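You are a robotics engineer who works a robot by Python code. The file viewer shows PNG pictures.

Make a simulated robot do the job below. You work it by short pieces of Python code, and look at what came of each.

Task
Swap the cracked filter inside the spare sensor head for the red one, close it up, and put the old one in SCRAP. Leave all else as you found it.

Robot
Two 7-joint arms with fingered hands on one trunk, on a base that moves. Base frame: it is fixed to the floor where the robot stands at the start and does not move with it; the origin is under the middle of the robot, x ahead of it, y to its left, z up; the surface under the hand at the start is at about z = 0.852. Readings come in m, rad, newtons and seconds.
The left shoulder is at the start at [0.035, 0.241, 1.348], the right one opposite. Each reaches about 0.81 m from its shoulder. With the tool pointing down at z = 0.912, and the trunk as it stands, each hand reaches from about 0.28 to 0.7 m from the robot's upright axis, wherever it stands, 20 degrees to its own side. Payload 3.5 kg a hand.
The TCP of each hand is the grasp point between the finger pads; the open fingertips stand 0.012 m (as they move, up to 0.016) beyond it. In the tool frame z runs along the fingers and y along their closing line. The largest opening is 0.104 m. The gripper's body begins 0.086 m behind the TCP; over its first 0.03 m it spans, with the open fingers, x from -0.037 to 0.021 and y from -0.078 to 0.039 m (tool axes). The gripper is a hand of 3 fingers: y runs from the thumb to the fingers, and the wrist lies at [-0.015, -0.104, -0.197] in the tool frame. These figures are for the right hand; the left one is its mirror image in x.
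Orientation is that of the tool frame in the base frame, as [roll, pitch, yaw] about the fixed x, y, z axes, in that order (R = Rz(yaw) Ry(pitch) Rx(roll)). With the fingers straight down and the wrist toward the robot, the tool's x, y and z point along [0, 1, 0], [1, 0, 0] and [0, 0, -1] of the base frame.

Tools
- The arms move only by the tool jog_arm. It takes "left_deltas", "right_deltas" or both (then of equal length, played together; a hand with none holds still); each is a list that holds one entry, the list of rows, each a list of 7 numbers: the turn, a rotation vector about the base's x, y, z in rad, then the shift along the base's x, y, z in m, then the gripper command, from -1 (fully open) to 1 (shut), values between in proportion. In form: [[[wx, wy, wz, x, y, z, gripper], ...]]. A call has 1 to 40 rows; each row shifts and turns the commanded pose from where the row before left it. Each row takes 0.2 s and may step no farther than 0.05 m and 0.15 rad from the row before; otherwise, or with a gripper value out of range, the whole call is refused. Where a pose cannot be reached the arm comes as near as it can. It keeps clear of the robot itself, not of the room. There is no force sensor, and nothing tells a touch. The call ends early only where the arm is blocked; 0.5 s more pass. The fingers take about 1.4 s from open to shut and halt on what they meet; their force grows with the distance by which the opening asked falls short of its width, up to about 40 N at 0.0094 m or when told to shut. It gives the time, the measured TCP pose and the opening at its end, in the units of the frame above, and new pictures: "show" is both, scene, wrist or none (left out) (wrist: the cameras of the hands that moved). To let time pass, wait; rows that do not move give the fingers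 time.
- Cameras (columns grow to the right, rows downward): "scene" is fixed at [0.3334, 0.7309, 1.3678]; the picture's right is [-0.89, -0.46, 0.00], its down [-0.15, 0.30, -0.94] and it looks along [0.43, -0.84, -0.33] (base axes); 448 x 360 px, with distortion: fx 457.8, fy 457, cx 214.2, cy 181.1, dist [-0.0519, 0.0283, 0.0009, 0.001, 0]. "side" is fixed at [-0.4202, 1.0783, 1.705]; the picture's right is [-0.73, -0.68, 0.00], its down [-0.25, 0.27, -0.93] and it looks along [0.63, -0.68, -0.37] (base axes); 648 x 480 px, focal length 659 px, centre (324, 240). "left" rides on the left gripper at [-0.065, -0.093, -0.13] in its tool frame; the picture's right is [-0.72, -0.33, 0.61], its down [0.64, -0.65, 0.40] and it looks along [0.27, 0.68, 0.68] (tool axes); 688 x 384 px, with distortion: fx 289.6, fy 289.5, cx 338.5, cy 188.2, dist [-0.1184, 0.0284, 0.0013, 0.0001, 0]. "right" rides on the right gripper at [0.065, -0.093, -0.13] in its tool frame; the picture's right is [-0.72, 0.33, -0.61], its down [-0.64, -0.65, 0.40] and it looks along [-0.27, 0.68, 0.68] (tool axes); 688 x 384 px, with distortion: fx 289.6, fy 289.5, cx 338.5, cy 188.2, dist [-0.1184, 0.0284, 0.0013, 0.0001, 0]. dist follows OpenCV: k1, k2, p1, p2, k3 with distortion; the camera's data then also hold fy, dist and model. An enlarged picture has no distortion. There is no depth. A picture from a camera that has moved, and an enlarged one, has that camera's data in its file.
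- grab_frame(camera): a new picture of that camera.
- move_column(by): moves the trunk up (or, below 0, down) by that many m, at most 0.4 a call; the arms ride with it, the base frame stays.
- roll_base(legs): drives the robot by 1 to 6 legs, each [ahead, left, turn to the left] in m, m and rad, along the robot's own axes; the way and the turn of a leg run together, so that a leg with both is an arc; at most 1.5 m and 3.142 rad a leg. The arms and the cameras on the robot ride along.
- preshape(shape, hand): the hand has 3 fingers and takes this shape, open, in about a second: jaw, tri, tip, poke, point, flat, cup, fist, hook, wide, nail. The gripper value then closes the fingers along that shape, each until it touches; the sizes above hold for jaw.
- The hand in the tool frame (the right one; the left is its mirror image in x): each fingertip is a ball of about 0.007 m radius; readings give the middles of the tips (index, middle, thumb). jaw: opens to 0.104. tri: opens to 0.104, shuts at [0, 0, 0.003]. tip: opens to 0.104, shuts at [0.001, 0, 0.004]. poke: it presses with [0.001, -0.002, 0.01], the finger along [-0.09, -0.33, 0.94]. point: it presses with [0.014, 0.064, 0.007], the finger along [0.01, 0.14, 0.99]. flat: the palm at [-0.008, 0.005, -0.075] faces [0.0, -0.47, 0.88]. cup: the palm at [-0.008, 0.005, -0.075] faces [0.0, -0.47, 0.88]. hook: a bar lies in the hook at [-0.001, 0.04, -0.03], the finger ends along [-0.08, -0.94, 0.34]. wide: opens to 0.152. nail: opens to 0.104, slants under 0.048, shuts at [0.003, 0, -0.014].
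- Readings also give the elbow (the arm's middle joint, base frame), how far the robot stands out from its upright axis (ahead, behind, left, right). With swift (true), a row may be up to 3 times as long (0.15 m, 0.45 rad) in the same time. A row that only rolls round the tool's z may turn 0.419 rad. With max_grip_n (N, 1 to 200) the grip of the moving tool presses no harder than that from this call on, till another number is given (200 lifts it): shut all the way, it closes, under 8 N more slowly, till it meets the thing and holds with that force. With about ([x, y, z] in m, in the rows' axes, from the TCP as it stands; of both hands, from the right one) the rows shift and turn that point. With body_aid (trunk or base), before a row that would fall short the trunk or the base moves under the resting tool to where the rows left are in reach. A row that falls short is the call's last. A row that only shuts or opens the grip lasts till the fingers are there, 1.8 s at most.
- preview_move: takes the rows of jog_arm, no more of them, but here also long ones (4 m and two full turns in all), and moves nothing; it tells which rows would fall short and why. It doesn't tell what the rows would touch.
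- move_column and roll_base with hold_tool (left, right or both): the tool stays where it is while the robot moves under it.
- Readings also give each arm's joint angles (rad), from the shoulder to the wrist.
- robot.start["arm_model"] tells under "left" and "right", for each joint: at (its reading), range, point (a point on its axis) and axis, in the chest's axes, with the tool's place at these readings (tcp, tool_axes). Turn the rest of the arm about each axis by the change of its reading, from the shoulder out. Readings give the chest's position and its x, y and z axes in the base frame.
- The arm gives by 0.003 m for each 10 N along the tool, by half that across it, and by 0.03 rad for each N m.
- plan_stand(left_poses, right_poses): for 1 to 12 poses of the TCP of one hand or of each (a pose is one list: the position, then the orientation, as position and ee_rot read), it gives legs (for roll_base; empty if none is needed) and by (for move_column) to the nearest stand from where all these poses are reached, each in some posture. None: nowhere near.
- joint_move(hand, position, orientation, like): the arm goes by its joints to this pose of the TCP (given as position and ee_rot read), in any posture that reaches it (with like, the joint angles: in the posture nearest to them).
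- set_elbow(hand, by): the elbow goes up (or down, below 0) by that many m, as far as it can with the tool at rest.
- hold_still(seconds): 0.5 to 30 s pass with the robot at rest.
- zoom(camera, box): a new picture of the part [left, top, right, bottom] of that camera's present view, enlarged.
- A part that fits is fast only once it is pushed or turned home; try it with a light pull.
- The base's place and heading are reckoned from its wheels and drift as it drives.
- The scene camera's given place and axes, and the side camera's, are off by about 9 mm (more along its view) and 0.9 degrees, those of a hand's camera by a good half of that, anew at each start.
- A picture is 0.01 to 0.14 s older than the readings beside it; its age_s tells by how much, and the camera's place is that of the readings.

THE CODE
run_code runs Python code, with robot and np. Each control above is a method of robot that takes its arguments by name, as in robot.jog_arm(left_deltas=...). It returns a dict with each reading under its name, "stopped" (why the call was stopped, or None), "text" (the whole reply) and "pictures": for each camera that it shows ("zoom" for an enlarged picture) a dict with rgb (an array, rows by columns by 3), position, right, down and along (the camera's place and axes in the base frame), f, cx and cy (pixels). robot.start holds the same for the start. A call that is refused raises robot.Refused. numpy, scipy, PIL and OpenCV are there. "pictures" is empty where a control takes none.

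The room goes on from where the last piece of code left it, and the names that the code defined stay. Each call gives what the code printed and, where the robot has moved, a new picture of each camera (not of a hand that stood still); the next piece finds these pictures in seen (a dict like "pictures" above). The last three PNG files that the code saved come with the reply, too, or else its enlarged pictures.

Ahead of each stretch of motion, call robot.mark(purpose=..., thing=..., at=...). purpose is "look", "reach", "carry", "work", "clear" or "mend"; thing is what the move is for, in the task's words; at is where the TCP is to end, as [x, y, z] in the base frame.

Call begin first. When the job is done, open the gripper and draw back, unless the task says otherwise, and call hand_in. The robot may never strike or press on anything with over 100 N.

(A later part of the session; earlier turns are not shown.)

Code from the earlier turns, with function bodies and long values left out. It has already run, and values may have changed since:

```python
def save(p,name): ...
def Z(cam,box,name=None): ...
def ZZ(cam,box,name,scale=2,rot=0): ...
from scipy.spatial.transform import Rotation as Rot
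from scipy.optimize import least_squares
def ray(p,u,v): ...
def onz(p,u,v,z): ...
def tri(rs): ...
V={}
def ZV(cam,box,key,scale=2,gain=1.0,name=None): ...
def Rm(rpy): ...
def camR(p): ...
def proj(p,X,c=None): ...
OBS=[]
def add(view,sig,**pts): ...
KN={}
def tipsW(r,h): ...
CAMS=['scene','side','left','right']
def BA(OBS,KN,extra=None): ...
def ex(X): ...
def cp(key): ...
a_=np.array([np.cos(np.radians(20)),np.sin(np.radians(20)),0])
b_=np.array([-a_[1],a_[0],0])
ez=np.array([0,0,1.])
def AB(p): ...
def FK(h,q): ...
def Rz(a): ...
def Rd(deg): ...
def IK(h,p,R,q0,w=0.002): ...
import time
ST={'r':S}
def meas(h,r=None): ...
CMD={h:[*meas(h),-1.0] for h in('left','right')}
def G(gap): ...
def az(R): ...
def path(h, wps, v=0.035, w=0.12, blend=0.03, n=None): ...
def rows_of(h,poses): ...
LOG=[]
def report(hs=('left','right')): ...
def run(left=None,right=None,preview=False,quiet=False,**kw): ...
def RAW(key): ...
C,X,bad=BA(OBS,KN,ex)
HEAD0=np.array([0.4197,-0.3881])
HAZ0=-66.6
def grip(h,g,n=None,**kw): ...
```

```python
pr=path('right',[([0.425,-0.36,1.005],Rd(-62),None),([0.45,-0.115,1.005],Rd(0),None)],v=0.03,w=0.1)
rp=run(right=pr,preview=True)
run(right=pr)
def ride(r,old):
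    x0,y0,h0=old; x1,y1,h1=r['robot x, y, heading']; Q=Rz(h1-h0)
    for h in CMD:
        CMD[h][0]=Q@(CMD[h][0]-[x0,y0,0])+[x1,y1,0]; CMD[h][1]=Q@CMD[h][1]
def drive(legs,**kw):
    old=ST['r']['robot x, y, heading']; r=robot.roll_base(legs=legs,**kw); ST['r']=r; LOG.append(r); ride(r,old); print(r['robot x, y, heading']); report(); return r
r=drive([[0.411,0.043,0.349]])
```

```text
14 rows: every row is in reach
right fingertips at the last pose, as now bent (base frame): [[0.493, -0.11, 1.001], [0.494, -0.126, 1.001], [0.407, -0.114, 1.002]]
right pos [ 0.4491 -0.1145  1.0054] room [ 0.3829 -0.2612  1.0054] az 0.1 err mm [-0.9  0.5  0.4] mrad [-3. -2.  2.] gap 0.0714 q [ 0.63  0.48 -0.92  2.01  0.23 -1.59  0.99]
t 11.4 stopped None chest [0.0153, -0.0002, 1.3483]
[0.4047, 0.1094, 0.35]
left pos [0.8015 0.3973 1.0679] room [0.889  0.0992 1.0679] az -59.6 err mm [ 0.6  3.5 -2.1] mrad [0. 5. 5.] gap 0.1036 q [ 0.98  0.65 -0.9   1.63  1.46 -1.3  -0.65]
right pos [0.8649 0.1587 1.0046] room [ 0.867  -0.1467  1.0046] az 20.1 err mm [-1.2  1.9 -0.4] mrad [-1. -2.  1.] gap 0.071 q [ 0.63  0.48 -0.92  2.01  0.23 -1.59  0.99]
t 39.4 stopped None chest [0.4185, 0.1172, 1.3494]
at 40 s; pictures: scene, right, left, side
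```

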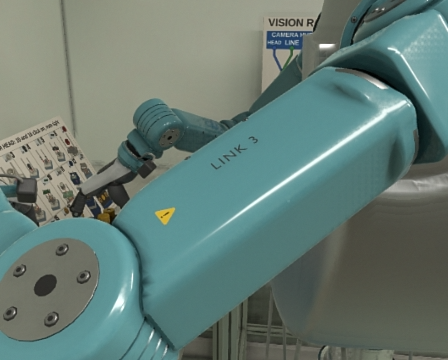

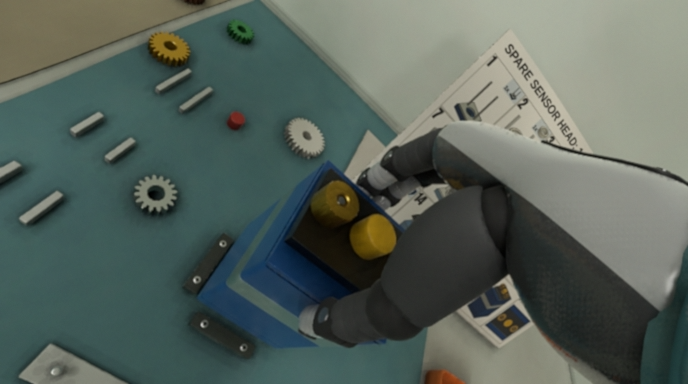

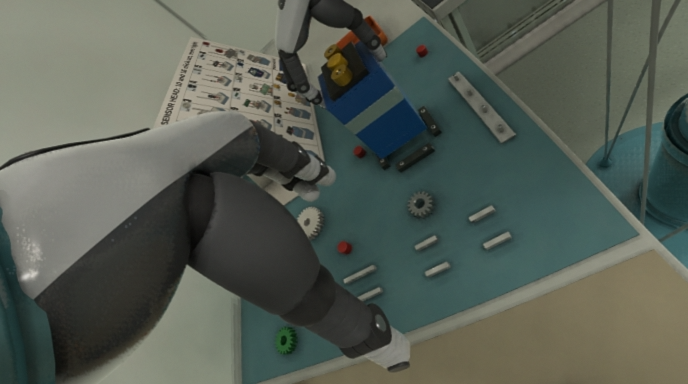

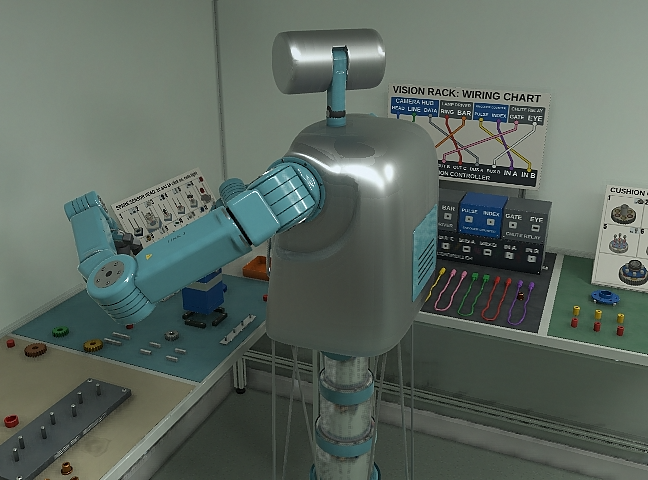

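```python
print(r['right_fingertips'])
ZV('right',[150,200,400,384],'r10',gain=1.5)
ZV('left',[320,35,540,180],'l10',gain=1.5)
ZV('side',[170,270,265,345],'s10',gain=1.5);
```

```text
[[0.0063, 0.0427, 0.0037], [-0.0107, 0.0442, 0.0046], [0.0009, -0.0431, 0.0026]]
at 40 s; pictures: r10.png, l10.png, s10.png
```

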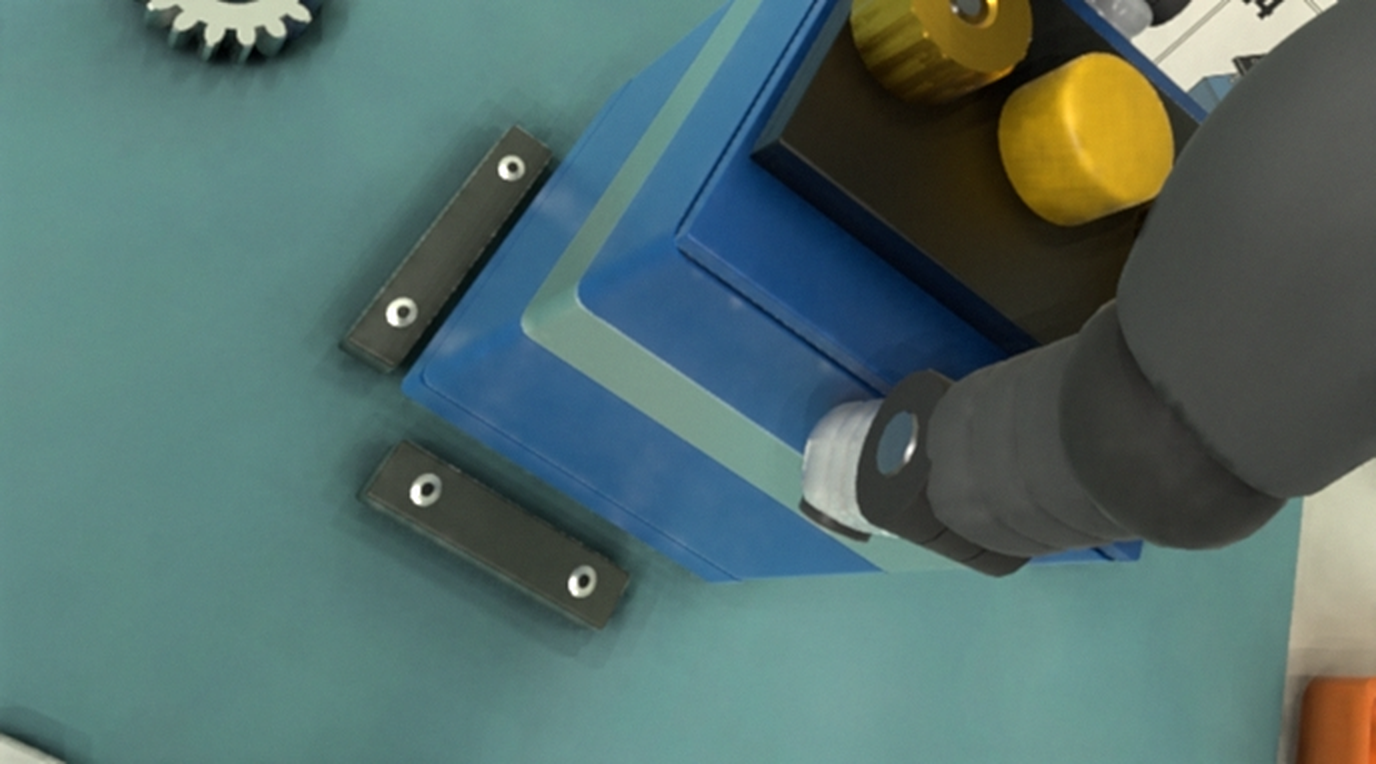

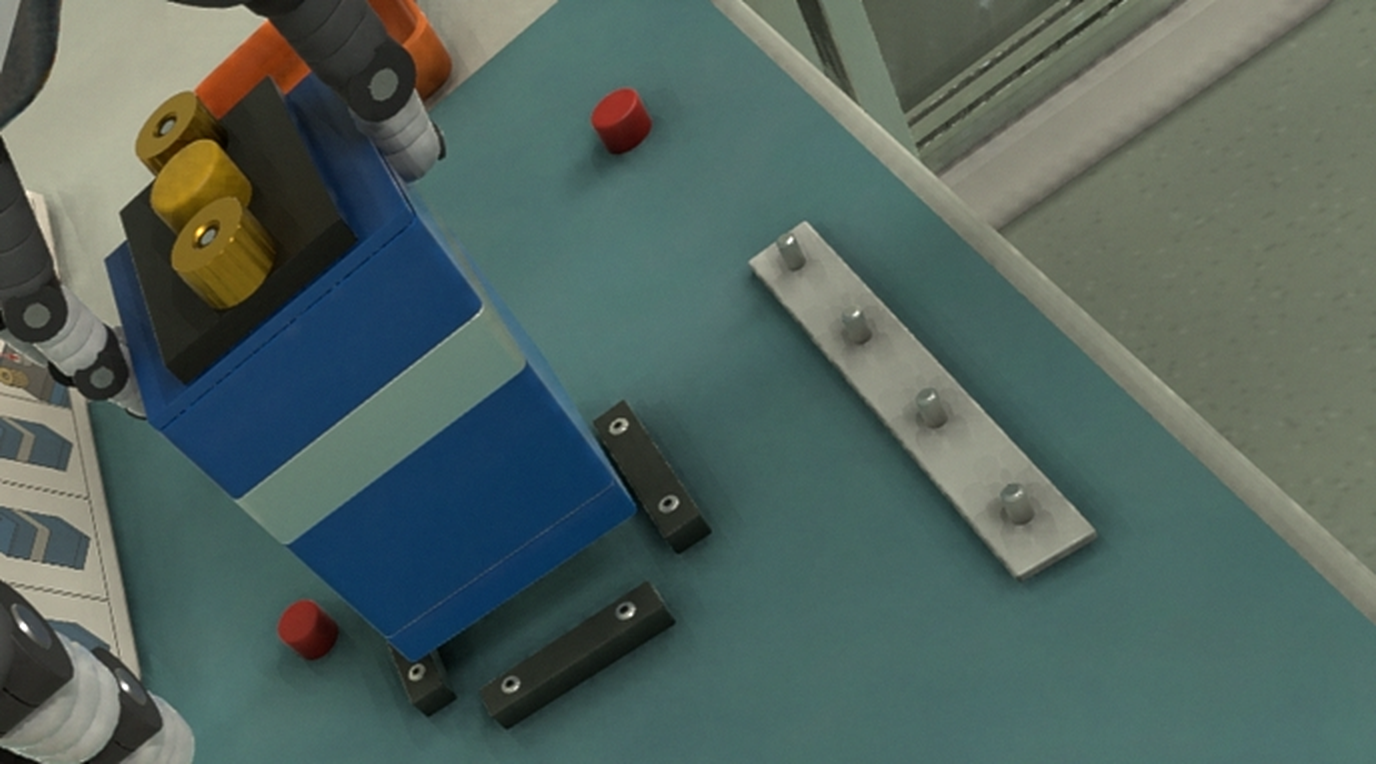

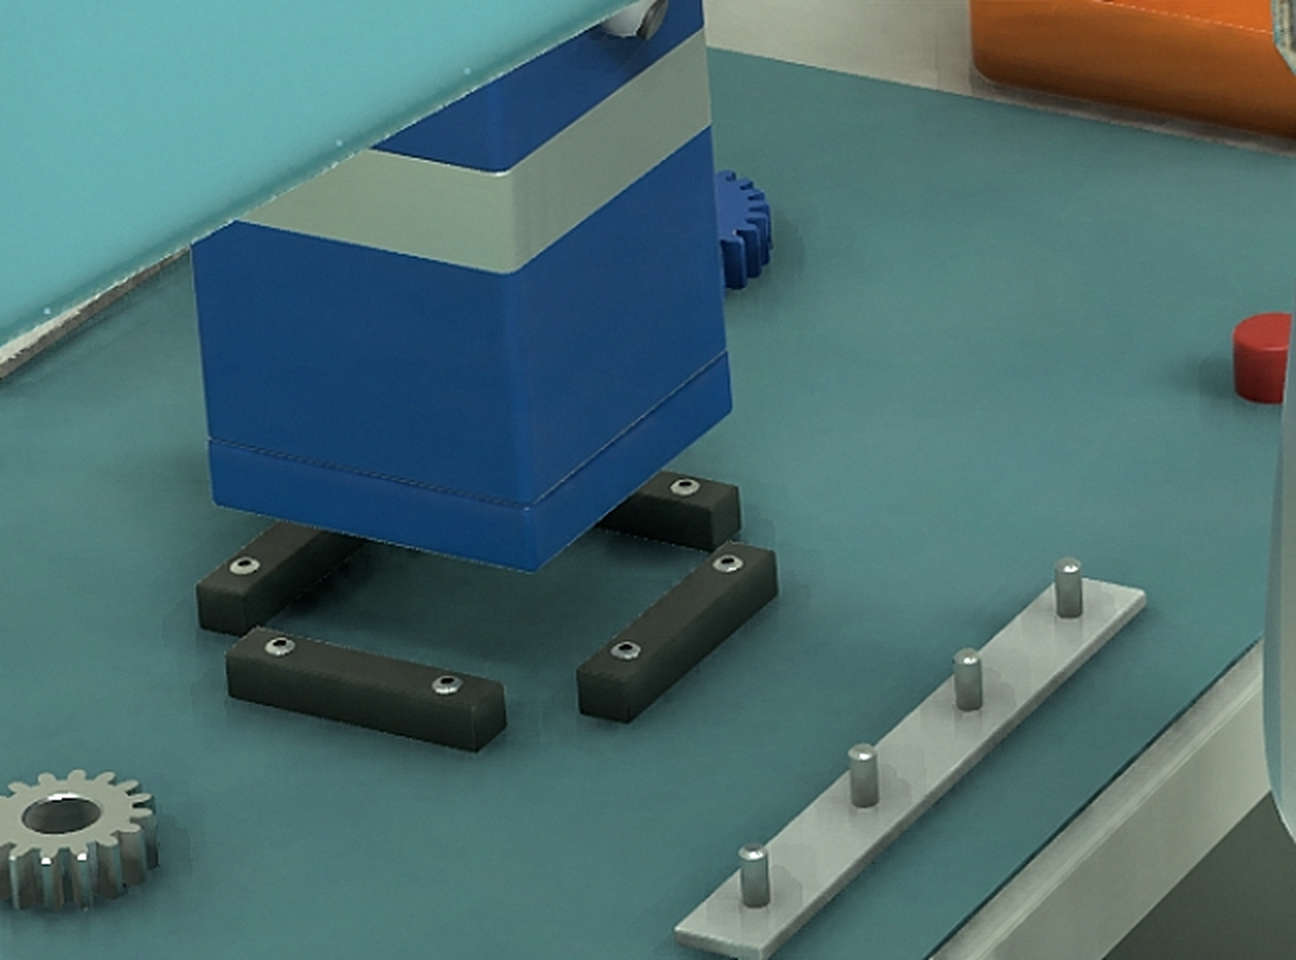

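```python
OLD=set(k for k in V if k not in('r10','l10') )   # views given in the start frame (and all fixed cameras)
add('r10',2,nL1=(511,167),nL2=(401,312),nF2=(425,489),nF1=(582,580))
add('l10',1.5,nL1=(511,683),nL2=(626,610),nF2=(668,503),nF1=(619,425),nB2=(417,671),pg1=(786,239),pg2=(850,314),pg3=(926,396),pg4=(1011,493),rc1=(616,109),rc2=(301,623))
add('s10',2,nL1=(279,644),nL2=(447,683),nF2=(625,649),nF1=(728,562),nB2=(244,564),nR2=(685,485),pg1=(1068,564),pg2=(967,655),pg3=(863,751),pg4=(753,851))
add('r10',4,h_bFL=(403,388),h_bFR=(707,582),h_tBL=(632,78),h_tFR=(742,579),h_cFL=(675,240),h_pFL=(776,141),h_cap=(1113,133))
add('l10',3,h_bFL=(636,516),h_bBL=(412,661),h_tBL=(389,637),h_cFL=(409,206),h_pFL=(340,216),h_cap=(186,172))
add('s10',3,h_bFL=(534,571),h_bBL=(214,505),h_bFR=(731,413),h_tBL=(207,439),h_tFR=(727,351))
PIV=np.array([0.86,0.157,0])
def vkey(p): return (p['cam'],)+tuple(np.round(p['position'],4))+tuple(np.round(p['along'],3))
def isold(k): return k in OLD or V[k]['cam'] in('scene','side')
def BA2(OBS,KN,extra=None,init=None,sp=0.0004,sr=0.0015):
    cnt={}
    for o in OBS: cnt.setdefault(o[0],set()).add(vkey(V[o[1]]))
    names=sorted(n for n in cnt if n not in KN and len(cnt[n])>1)
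    ob=[o for o in OBS if o[0] in names or o[0] in KN]
    X0=[init[n] if init and n in init else tri([ray(V[o[1]],o[2],o[3]) for o in OBS if o[0]==n])[0] for n in names]
    views=sorted({o[1] for o in ob}); poses=sorted({vkey(V[k]) for k in views if V[k]['cam'] in('left','right')})
    idx={n:i for i,n in enumerate(names)}; byv={k:[o for o in ob if o[1]==k] for k in views}
    n0=27+6*len(poses)
    UV={k:np.array([o[2:4] for o in byv[k]],float) for k in views}; SG={k:np.array([o[4] for o in byv[k]],float)[:,None] for k in views}
    KM={k:np.array([o[0] in KN for o in byv[k]]) for k in views}
    PI={k:poses.index(vkey(V[k])) for k in views if V[k]['cam'] in('left','right')}
    def un(x): return {c:x[6*i:6*i+6] for i,c in enumerate(CAMS)},x[24:27],x[27:n0].reshape(-1,6),x[n0:].reshape(-1,3)
    def f(x):
        C,T,D,XX=un(x); r=[]
        for k in views:
            p=V[k]; c=C[p['cam']]
            Y=np.array([KN[o[0]] if o[0] in KN else XX[idx[o[0]]] for o in byv[k]])
            Y2=(Y-PIV)@Rz(T[2]).T+PIV+[T[0],T[1],0] if isold(k) else Y
            uv=np.atleast_2d(proj(p,Y2,c+(D[PI[k]] if k in PI else 0)))
            if KM[k].any(): uv[KM[k]]=np.atleast_2d(proj(p,Y,c))[KM[k]]
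            r.append(((uv-UV[k])/SG[k]).ravel())
        for c in CAMS:
            k=1 if c in('scene','side') else .6
            r+=[C[c][:3]/(0.009*k),C[c][3:]/(np.array([.005,.005,.009])*k)]
        r+=[(D/np.array([sr]*3+[sp]*3)).ravel(),T/[.03,.03,.05]]
        if extra: r.append(np.array(extra(dict(zip(names,XX)))))
        return np.concatenate(r)
    s=least_squares(f,np.r_[np.zeros(n0),np.ravel(X0)],loss='soft_l1',x_scale='jac',max_nfev=40)
    C,T,D,XX=un(s.x); res=s.fun; oo=[o for k in views for o in byv[k]]
    return C,T,dict(zip(poses,D)),dict(zip(names,XX)),[(o[0],o[1],res[2*i:2*i+2].round(1)) for i,o in enumerate(oo) if np.abs(res[2*i:2*i+2]).max()>2]
def ex(X):
    r=[]
    ns=['nR1','nR2','nF1','nF2','nL1','nL2','nB1','nB2']; m=np.mean([X[n][2] for n in ns]); r+=[(X[n][2]-m)/.0002 for n in ns]
    ns=['pg1','pg2','pg3','pg4']; m=np.mean([X[n][2] for n in ns]); r+=[(X[n][2]-m)/.0003 for n in ns]
    ns=['pFA','pFB','pBA']; m=np.mean([X[n][2] for n in ns]); r+=[(X[n][2]-m)/.0003 for n in ns]
    r+=[(X['NETA'][2]-X['OUTC'][2])/.0003,(X['HEAD'][2]-X['DATA'][2])/.0003,(X['rmat'][2]-.852)/.002]
    return r
t0=time.time()
C,T,D,X,bad=BA2(OBS,KN,ex,X)
print(time.time()-t0,'T',T)
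for c in C: print(c,C[c])
for d in D: print(d[:4],D[d])
for n in X:
    if n[0] in 'nh' or n[:2] in('pg','rc','bg','sg'): print(n,AB(X[n]))
print(bad)
```

```text
18.629549503326416 T [-0.0002  0.0004  0.0003]
scene [-0.0017 -0.0062 -0.0033 -0.0029 -0.0007 -0.0072]
side [-0.0035  0.0035  0.0006  0.005   0.0053 -0.0117]
left [ 0.0007 -0.0038 -0.0017 -0.0014 -0.0004  0.003 ]
right [ 0.0007 -0.0013  0.0091 -0.004  -0.0019 -0.0017]
('left', np.float64(0.3896), np.float64(0.2118), np.float64(1.1978)) [-0.0001 -0.0049 -0.0005  0.      0.0001  0.    ]
('left', np.float64(0.3952), np.float64(-0.0919), np.float64(1.3467)) [-0.     -0.0042  0.0002 -0.0001 -0.      0.0002]
('left', np.float64(0.6979), np.float64(0.4456), np.float64(1.1989)) [ 0.0007  0.0015  0.0002  0.0004 -0.     -0.0002]
('right', np.float64(0.1811), np.float64(-0.3389), np.float64(1.195)) [ 0.0004  0.0017 -0.0011 -0.0005  0.     -0.0001]
('right', np.float64(0.4429), np.float64(-0.2771), np.float64(1.1634)) [-0.0004  0.0018  0.0006  0.0003 -0.001   0.0003]
('right', np.float64(0.7545), np.float64(0.188), np.float64(1.1351)) [-0.001  -0.0121  0.0006 -0.0003  0.0001 -0.0003]
bg [ 0.9187 -0.3001  0.8668]
h_bBL [ 0.8943 -0.0969  0.897 ]
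h_bFL [ 0.8251 -0.1068  0.8907]
h_bFR [ 0.8242 -0.1823  0.891 ]
h_cFL [ 0.8252 -0.1067  1.0151]
h_cap [ 0.8634 -0.1457  1.0366]
h_pFL [ 0.8385 -0.1088  1.0233]
h_tBL [ 0.9003 -0.1053  0.9063]
h_tFR [ 0.8248 -0.1831  0.905 ]
hubc [ 0.6541 -0.7718  1.0553]
nB1 [ 0.909  -0.1663  0.8654]
nB2 [ 0.909  -0.1259  0.8654]
nF1 [ 0.817  -0.1661  0.8654]
nF2 [ 0.8171 -0.126   0.8653]
nL1 [ 0.8829 -0.0997  0.8654]
nL2 [ 0.8429 -0.0997  0.8653]
nR1 [ 0.8829 -0.1921  0.8654]
nR2 [ 0.8429 -0.1921  0.8654]
nutA [ 0.2888 -0.5074  0.9997]
nutB [ 0.2336 -0.5104  0.9999]
pg1 [ 0.7477 -0.1869  0.8692]
pg2 [ 0.7481 -0.145   0.869 ]
pg3 [ 0.7478 -0.1027  0.8691]
pg4 [ 0.7481 -0.0607  0.8689]
rc1 [ 0.7596 -0.3016  0.8671]
rc2 [ 0.94   -0.1744  0.8691]
sg [ 0.8834 -0.0244  0.8661]
[('cFA', 'c3', array([-0.4, -3.1])), ('rc2', 'l10', array([-0.2, -2.6])), ('h_bBL', 'l10', array([6.6, 0.1])), ('nutA', 'l6', array([-0.4,  2.4])), ('Rt', 'r3', array([-0.3, -2. ]))]
at 40 s; pictures: none, as the robot has not moved
```

```python
class Sol: pass
def GN(f,x,it=8,eps=1e-6,**kw):
    x=np.array(x,float)
    for i in range(it):
        r=f(x); J=np.array([(f(x+eps*e)-r)/eps for e in np.eye(len(x))]).T
        w=np.ones(len(r)) if i<2 else 1/np.sqrt(np.maximum(1,np.abs(r)/2))
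        dx=np.linalg.lstsq(J*w[:,None],-r*w,rcond=None)[0]; x=x+dx
        if i>=2 and np.abs(dx).max()<2e-5: break
    s=Sol(); s.x=x; s.fun=f(x); s.cov=np.linalg.pinv(J.T@J); Sol.last=s; return s
_ls=least_squares
def runBA(**kw):
    global least_squares,C,T,D,X,bad
    least_squares=GN
    try: C,T,D,X,bad=BA2(OBS,KN,ex,X,**kw)
    finally: least_squares=_ls
    sd=np.sqrt(np.diag(Sol.last.cov))
    print('T',T,'rms',np.sqrt(np.mean(Sol.last.fun**2)))
    for i,c in enumerate(C): print(c,C[c],sd[6*i:6*i+6])
    for d in D: print(d[0],np.array(d[1:4]),D[d])
    print(bad)
runBA()
for n in X:
    if n[0] in 'nh' or n[:2] in('pg','rc','bg','sg'): print(n,AB(X[n]))
```

```text
T [-0.0051 -0.     -0.0005] rms 0.3824142968305685
scene [-0.0075 -0.0075 -0.0049 -0.0011 -0.0053 -0.0045] [0.0015 0.0018 0.0012 0.0019 0.0016 0.0023]
side [-0.0076  0.0049  0.0001  0.0028 -0.0004 -0.005 ] [0.0017 0.0018 0.0018 0.0033 0.0031 0.0043]
left [ 0.0002 -0.0065 -0.0009 -0.0016 -0.0003  0.006 ] [0.0019 0.0018 0.0016 0.0007 0.0008 0.0011]
right [-0.0028 -0.0015  0.0074 -0.005  -0.0034  0.0003] [0.0021 0.002  0.002  0.0006 0.0006 0.001 ]
left [0.3896 0.2118 1.1978] [-0.0007 -0.0006 -0.001  -0.      0.0001  0.    ]
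left [ 0.3952 -0.0919  1.3467] [ 0.0001  0.001   0.0009  0.0001  0.     -0.    ]
left [0.6979 0.4456 1.1989] [ 0.0004 -0.0005  0.      0.     -0.0001  0.    ]
right [ 0.1811 -0.3389  1.195 ] [ 0.0003  0.0004 -0.0003 -0.      0.      0.    ]
right [ 0.4429 -0.2771  1.1634] [-0.0003  0.0002  0.0005  0.     -0.     -0.0001]
right [0.7545 0.188  1.1351] [-0.0001 -0.0004  0.0002 -0.     -0.0001 -0.    ]
[('cFA', 'c3', array([-0.8, -2. ]))]
bg [ 0.9229 -0.3022  0.8647]
h_bBL [ 0.9058 -0.1105  0.8883]
h_bFL [ 0.8287 -0.1086  0.89  ]
h_bFR [ 0.8278 -0.1845  0.8898]
h_cFL [ 0.828  -0.1071  1.0149]
h_cap [ 0.8662 -0.1463  1.0363]
h_pFL [ 0.8413 -0.1093  1.0231]
h_tBL [ 0.9038 -0.1076  0.9053]
h_tFR [ 0.8284 -0.1851  0.9039]
hubc [ 0.6597 -0.7731  1.0518]
nB1 [ 0.9126 -0.1682  0.8643]
nB2 [ 0.9126 -0.1281  0.8643]
nF1 [ 0.8208 -0.1682  0.8643]
nF2 [ 0.8208 -0.1281  0.8643]
nL1 [ 0.8867 -0.102   0.8643]
nL2 [ 0.8467 -0.102   0.8643]
nR1 [ 0.8865 -0.1939  0.8643]
nR2 [ 0.8466 -0.1939  0.8643]
nutA [ 0.2945 -0.509   0.9984]
nutB [ 0.2396 -0.512   0.9987]
pg1 [ 0.7515 -0.1886  0.8685]
pg2 [ 0.7519 -0.1469  0.8683]
pg3 [ 0.7517 -0.1047  0.8685]
pg4 [ 0.7519 -0.0629  0.8684]
rc1 [ 0.7636 -0.303   0.866 ]
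rc2 [ 0.9448 -0.1782  0.8664]
sg [ 0.8872 -0.027   0.8652]
at 40 s; pictures: none, as the robot has not moved
```

```python
def W(A,B,z): return a_*A+b_*B+ez*z
def shift(h,dA=0,dB=0,dz=0): return CMD[h][0]+W(dA,dB,dz)
NEST=np.array([0.8667,-0.1480])
run(right=path('right',[(shift('right',0,-0.001,-0.0235),None,None)],v=0.008))
ZV('right',[170,210,340,360],'r11',gain=1.5)
ZV('left',[360,90,460,175],'l11',gain=1.6)
ZV('side',[175,285,235,330],'s11',gain=1.5);
```

```text
right pos [0.8646 0.1565 0.9807] room [ 0.866  -0.1486  0.9807] az 20.1 err mm [-1.9  0.6 -0.8] mrad [-1. -2.  1.] gap 0.0701 q [ 0.59  0.48 -0.94  1.97  0.19 -1.52  1.  ]
t 41.7 stopped None chest [0.419, 0.117, 1.3494]
at 42 s; pictures: scene, right, side, r11.png, l11.png, s11.png
```

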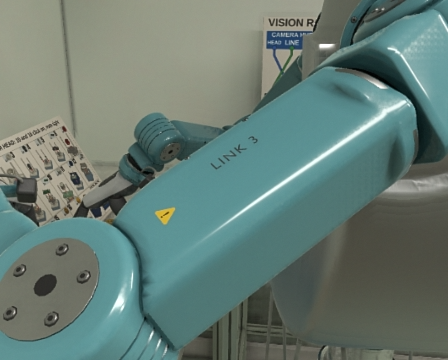

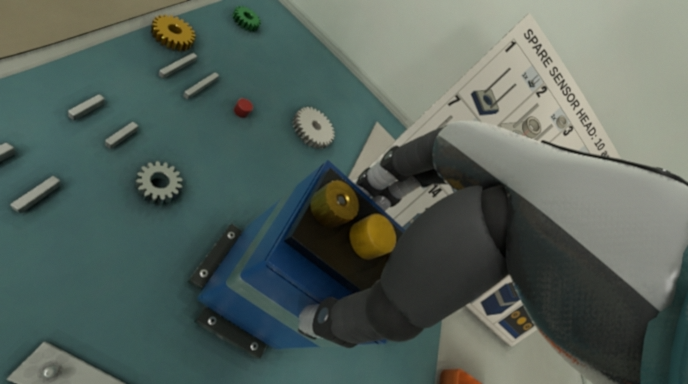

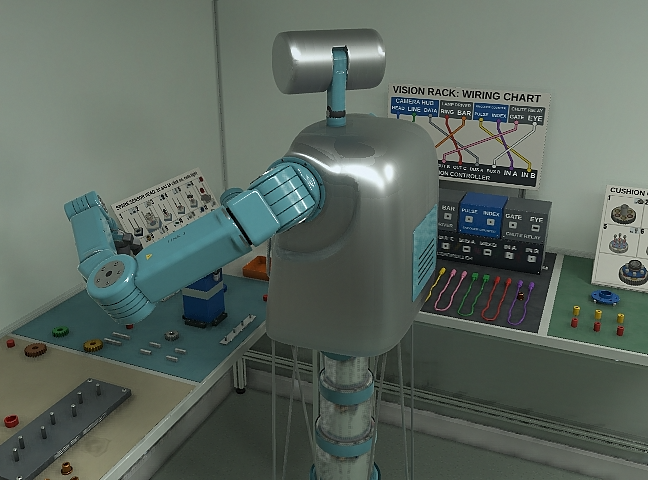

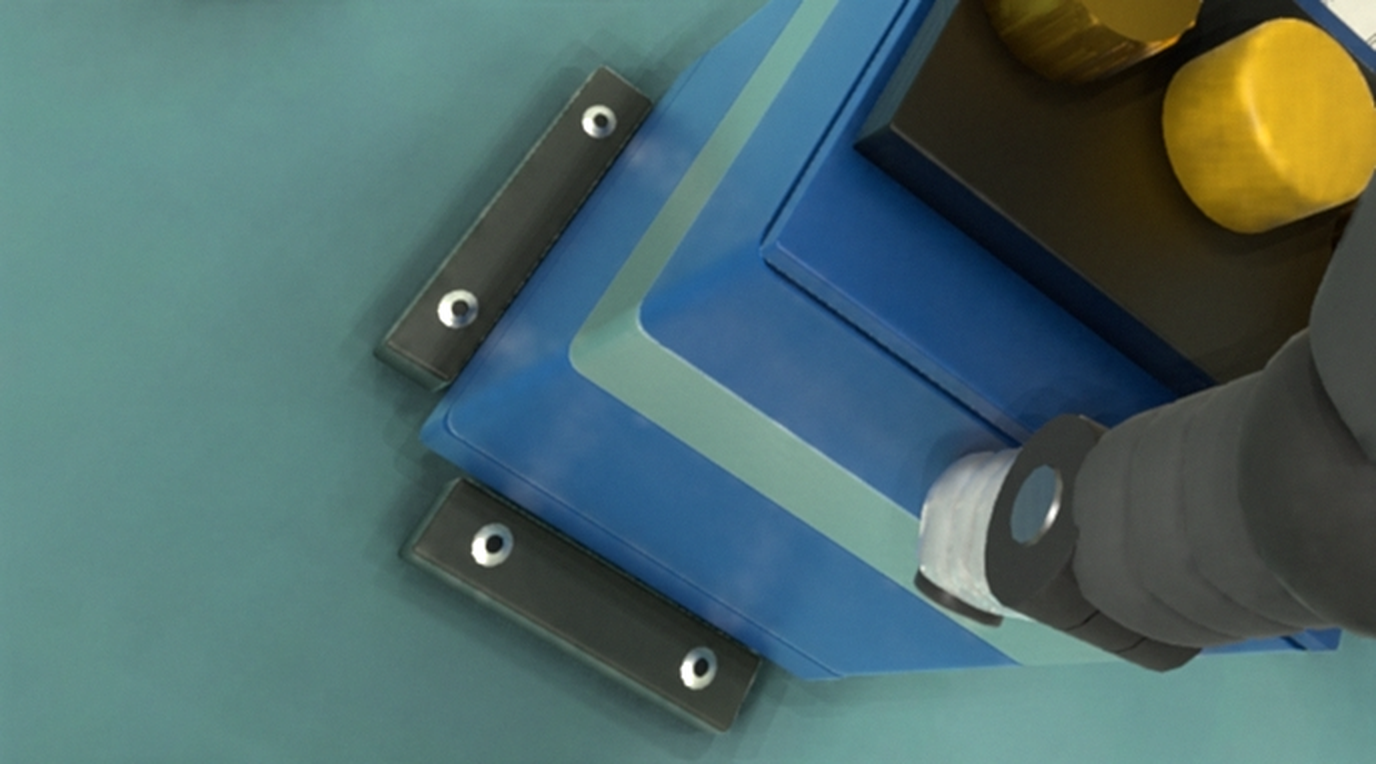

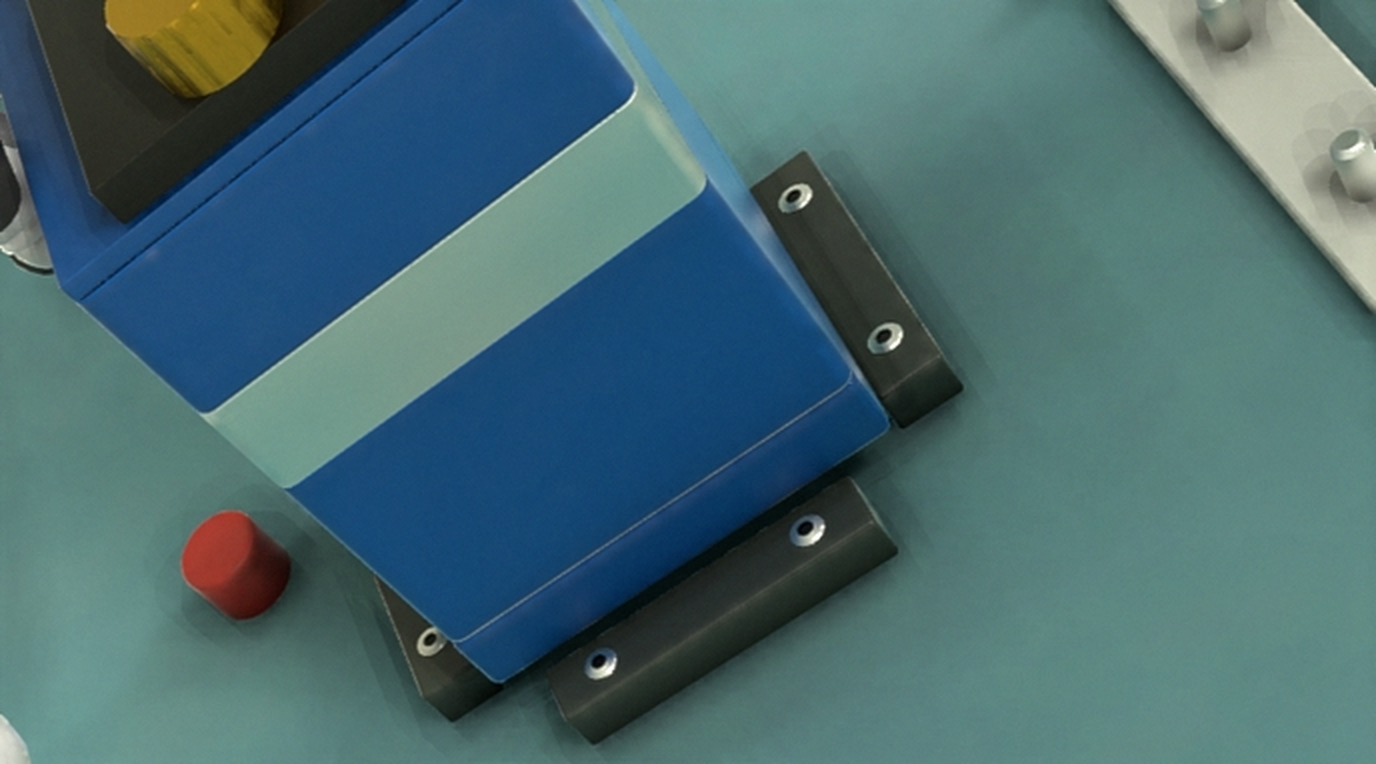

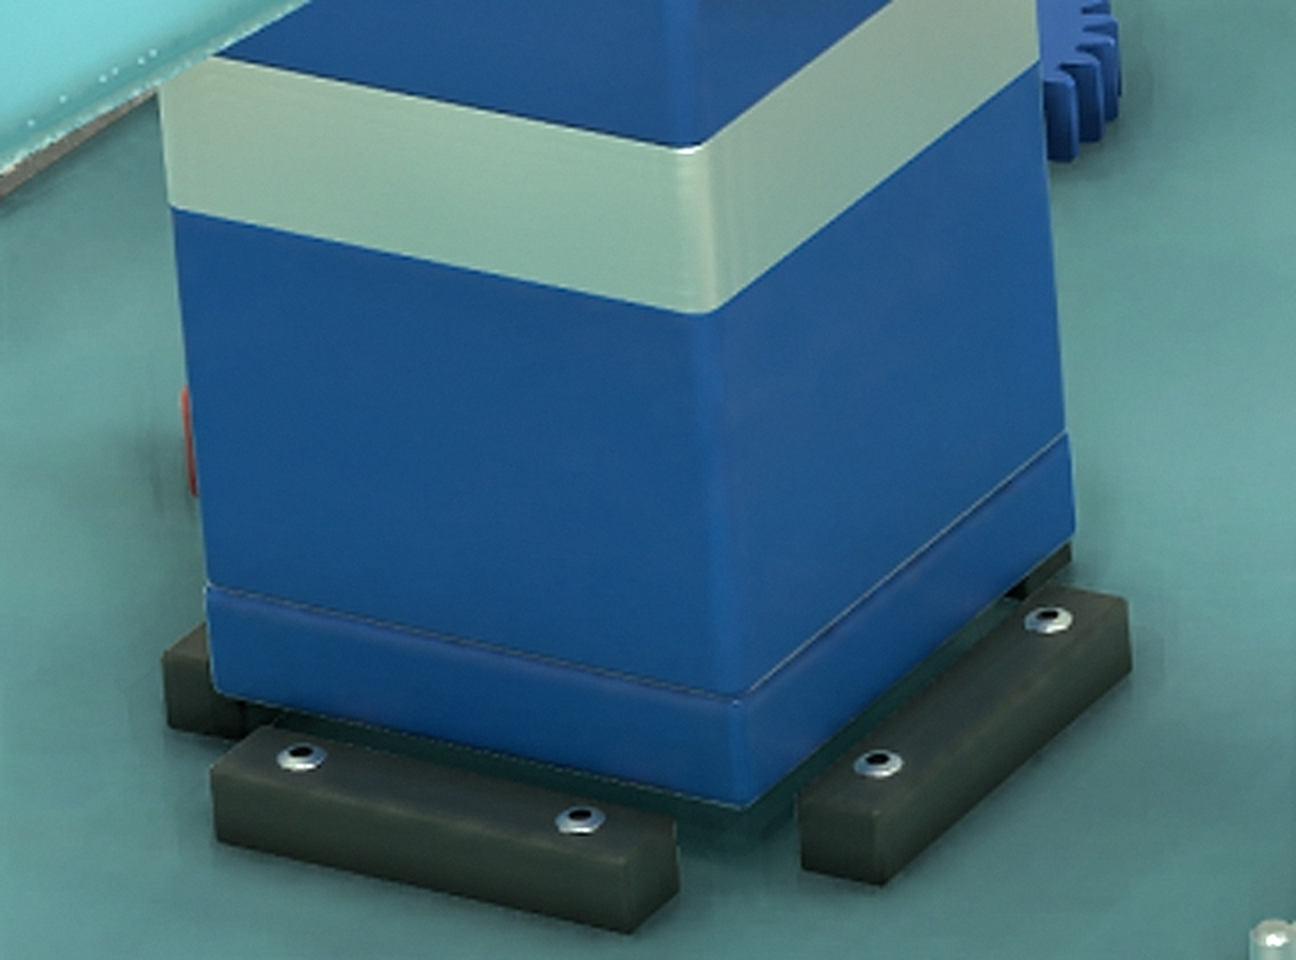

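```python
def cp(key,refs=None):
    p=dict(V[key]); c=C[p['cam']]+D.get(vkey(p),0); R=camR(p); o=np.array(p['position'])+R@c[3:6]; R=R@Rot.from_rotvec(c[:3]).as_matrix()
    if isold(key):
        o=Rz(-T[2])@(o-PIV-[T[0],T[1],0])+PIV; R=Rz(-T[2])@R
    p['position']=o; p['right'],p['down'],p['along']=R.T
    if refs:
        Y=np.array([X[n] for n in refs]); uv=np.array(list(refs.values()),float)
        s=GN(lambda c:np.r_[((np.atleast_2d(proj(p,Y,c))-uv)/2).ravel(),c/np.array([.0015]*3+[.0005]*3)],np.zeros(6))
        print(key,'refit',s.x,np.abs(s.fun).max().round(1))
        p['position']=o+R@s.x[3:]; p['right'],p['down'],p['along']=(R@Rot.from_rotvec(s.x[:3]).as_matrix()).T
    return p
pR=cp('r11',dict(nL1=(599,120),nL2=(458,308),nF2=(493,544),nF1=(700,667)))
pL=cp('l11',dict(nL1=(600,662),nL2=(806,528),nF2=(884,336),nF1=(794,195),nB2=(430,639)))
pS=cp('s11',dict(nL1=(300,752),nL2=(580,817),nF2=(877,760),nF1=(1048,615)))
for z in (0.8645,0.8655,0.8665):
    print('z',z)
    print(' left edge: R',AB(onz(pR,560,236,z)),'L',AB(onz(pL,600,620,z)),AB(onz(pL,800,484,z)),'S',AB(onz(pS,300,709,z)),AB(onz(pS,650,786,z)))
    print(' front edge: R',AB(onz(pR,500,500,z)),AB(onz(pR,740,640,z)),'L',AB(onz(pL,868,386,z)),'S',AB(onz(pS,850,722,z)),AB(onz(pS,1040,566,z)))
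    print(' back corner L',AB(onz(pL,500,684,z)),' right corner S',AB(onz(pS,1074,538,z)),'R',AB(onz(pR,806,679,z)))
print('inner',NEST-0.0399,NEST+0.0399)
```

```text
r11 refit [-0.0005 -0.0008  0.0006 -0.0004  0.0001 -0.    ] 0.8
l11 refit [-0.0001  0.0001  0.0001  0.0001 -0.      0.0002] 0.8
s11 refit [-0.0001 -0.     -0.0001  0.      0.      0.    ] 0.4
z 0.8645
 left edge: R [ 0.8654 -0.1085  0.8645] L [ 0.8837 -0.1096  0.8645] [ 0.844  -0.1107  0.8645] S [ 0.8927 -0.1111  0.8645] [ 0.8427 -0.1114  0.8645]
 front edge: R [ 0.8263 -0.1253  0.8645] [ 0.8272 -0.1726  0.8645] L [ 0.8269 -0.1206  0.8645] S [ 0.8287 -0.1347  0.8645] [ 0.8281 -0.1787  0.8645]
 back corner L [ 0.9042 -0.1098  0.8645]  right corner S [ 0.828  -0.1867  0.8645] R [ 0.8274 -0.1867  0.8645]
z 0.8655
 left edge: R [ 0.8651 -0.1084  0.8655] L [ 0.8834 -0.1087  0.8655] [ 0.8439 -0.1098  0.8655] S [ 0.8916 -0.1096  0.8655] [ 0.8416 -0.1099  0.8655]
 front edge: R [ 0.8261 -0.1251  0.8655] [ 0.827  -0.1722  0.8655] L [ 0.8269 -0.1197  0.8655] S [ 0.8277 -0.1332  0.8655] [ 0.8271 -0.1771  0.8655]
 back corner L [ 0.904  -0.1089  0.8655]  right corner S [ 0.827  -0.1851  0.8655] R [ 0.8272 -0.1863  0.8655]
z 0.8665
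 left edge: R [ 0.8647 -0.1082  0.8665] L [ 0.8832 -0.1079  0.8665] [ 0.8438 -0.1089  0.8665] S [ 0.8905 -0.1081  0.8665] [ 0.8406 -0.1084  0.8665]
 front edge: R [ 0.8259 -0.1249  0.8665] [ 0.8268 -0.1718  0.8665] L [ 0.8269 -0.1188  0.8665] S [ 0.8267 -0.1317  0.8665] [ 0.8261 -0.1755  0.8665]
 back corner L [ 0.9037 -0.1081  0.8665]  right corner S [ 0.826  -0.1836  0.8665] R [ 0.8269 -0.1858  0.8665]
inner [ 0.8268 -0.1879] [ 0.9066 -0.1081]
at 42 s; pictures: none, as the robot has not moved
```

```python
Rn=Rz(np.radians(-0.4))@CMD['right'][1]
run(right=path('right',[(shift('right',0.0013,-0.0006,-0.0008),Rn,None),(shift('right',0.0013,-0.0006,-0.0145),None,None)],v=[0.001,0.004]))
ZV('right',[170,210,340,360],'r12',gain=1.5)
ZV('left',[360,90,460,175],'l12',gain=1.6)
ZV('side',[175,285,235,330],'s12',gain=1.5);
```

```text
right pos [0.8669 0.1584 0.9764] room [ 0.8688 -0.1476  0.9764] az 19.5 err mm [-1.   2.7  9.4] mrad [  9. -14.  -3.] gap 0.0687 q [ 0.58  0.48 -0.94  1.96  0.17 -1.49  1.01]
t 43.1 stopped None chest [0.4163, 0.1159, 1.348]
at 43 s; pictures: scene, right, side, r12.png, l12.png, s12.png
```

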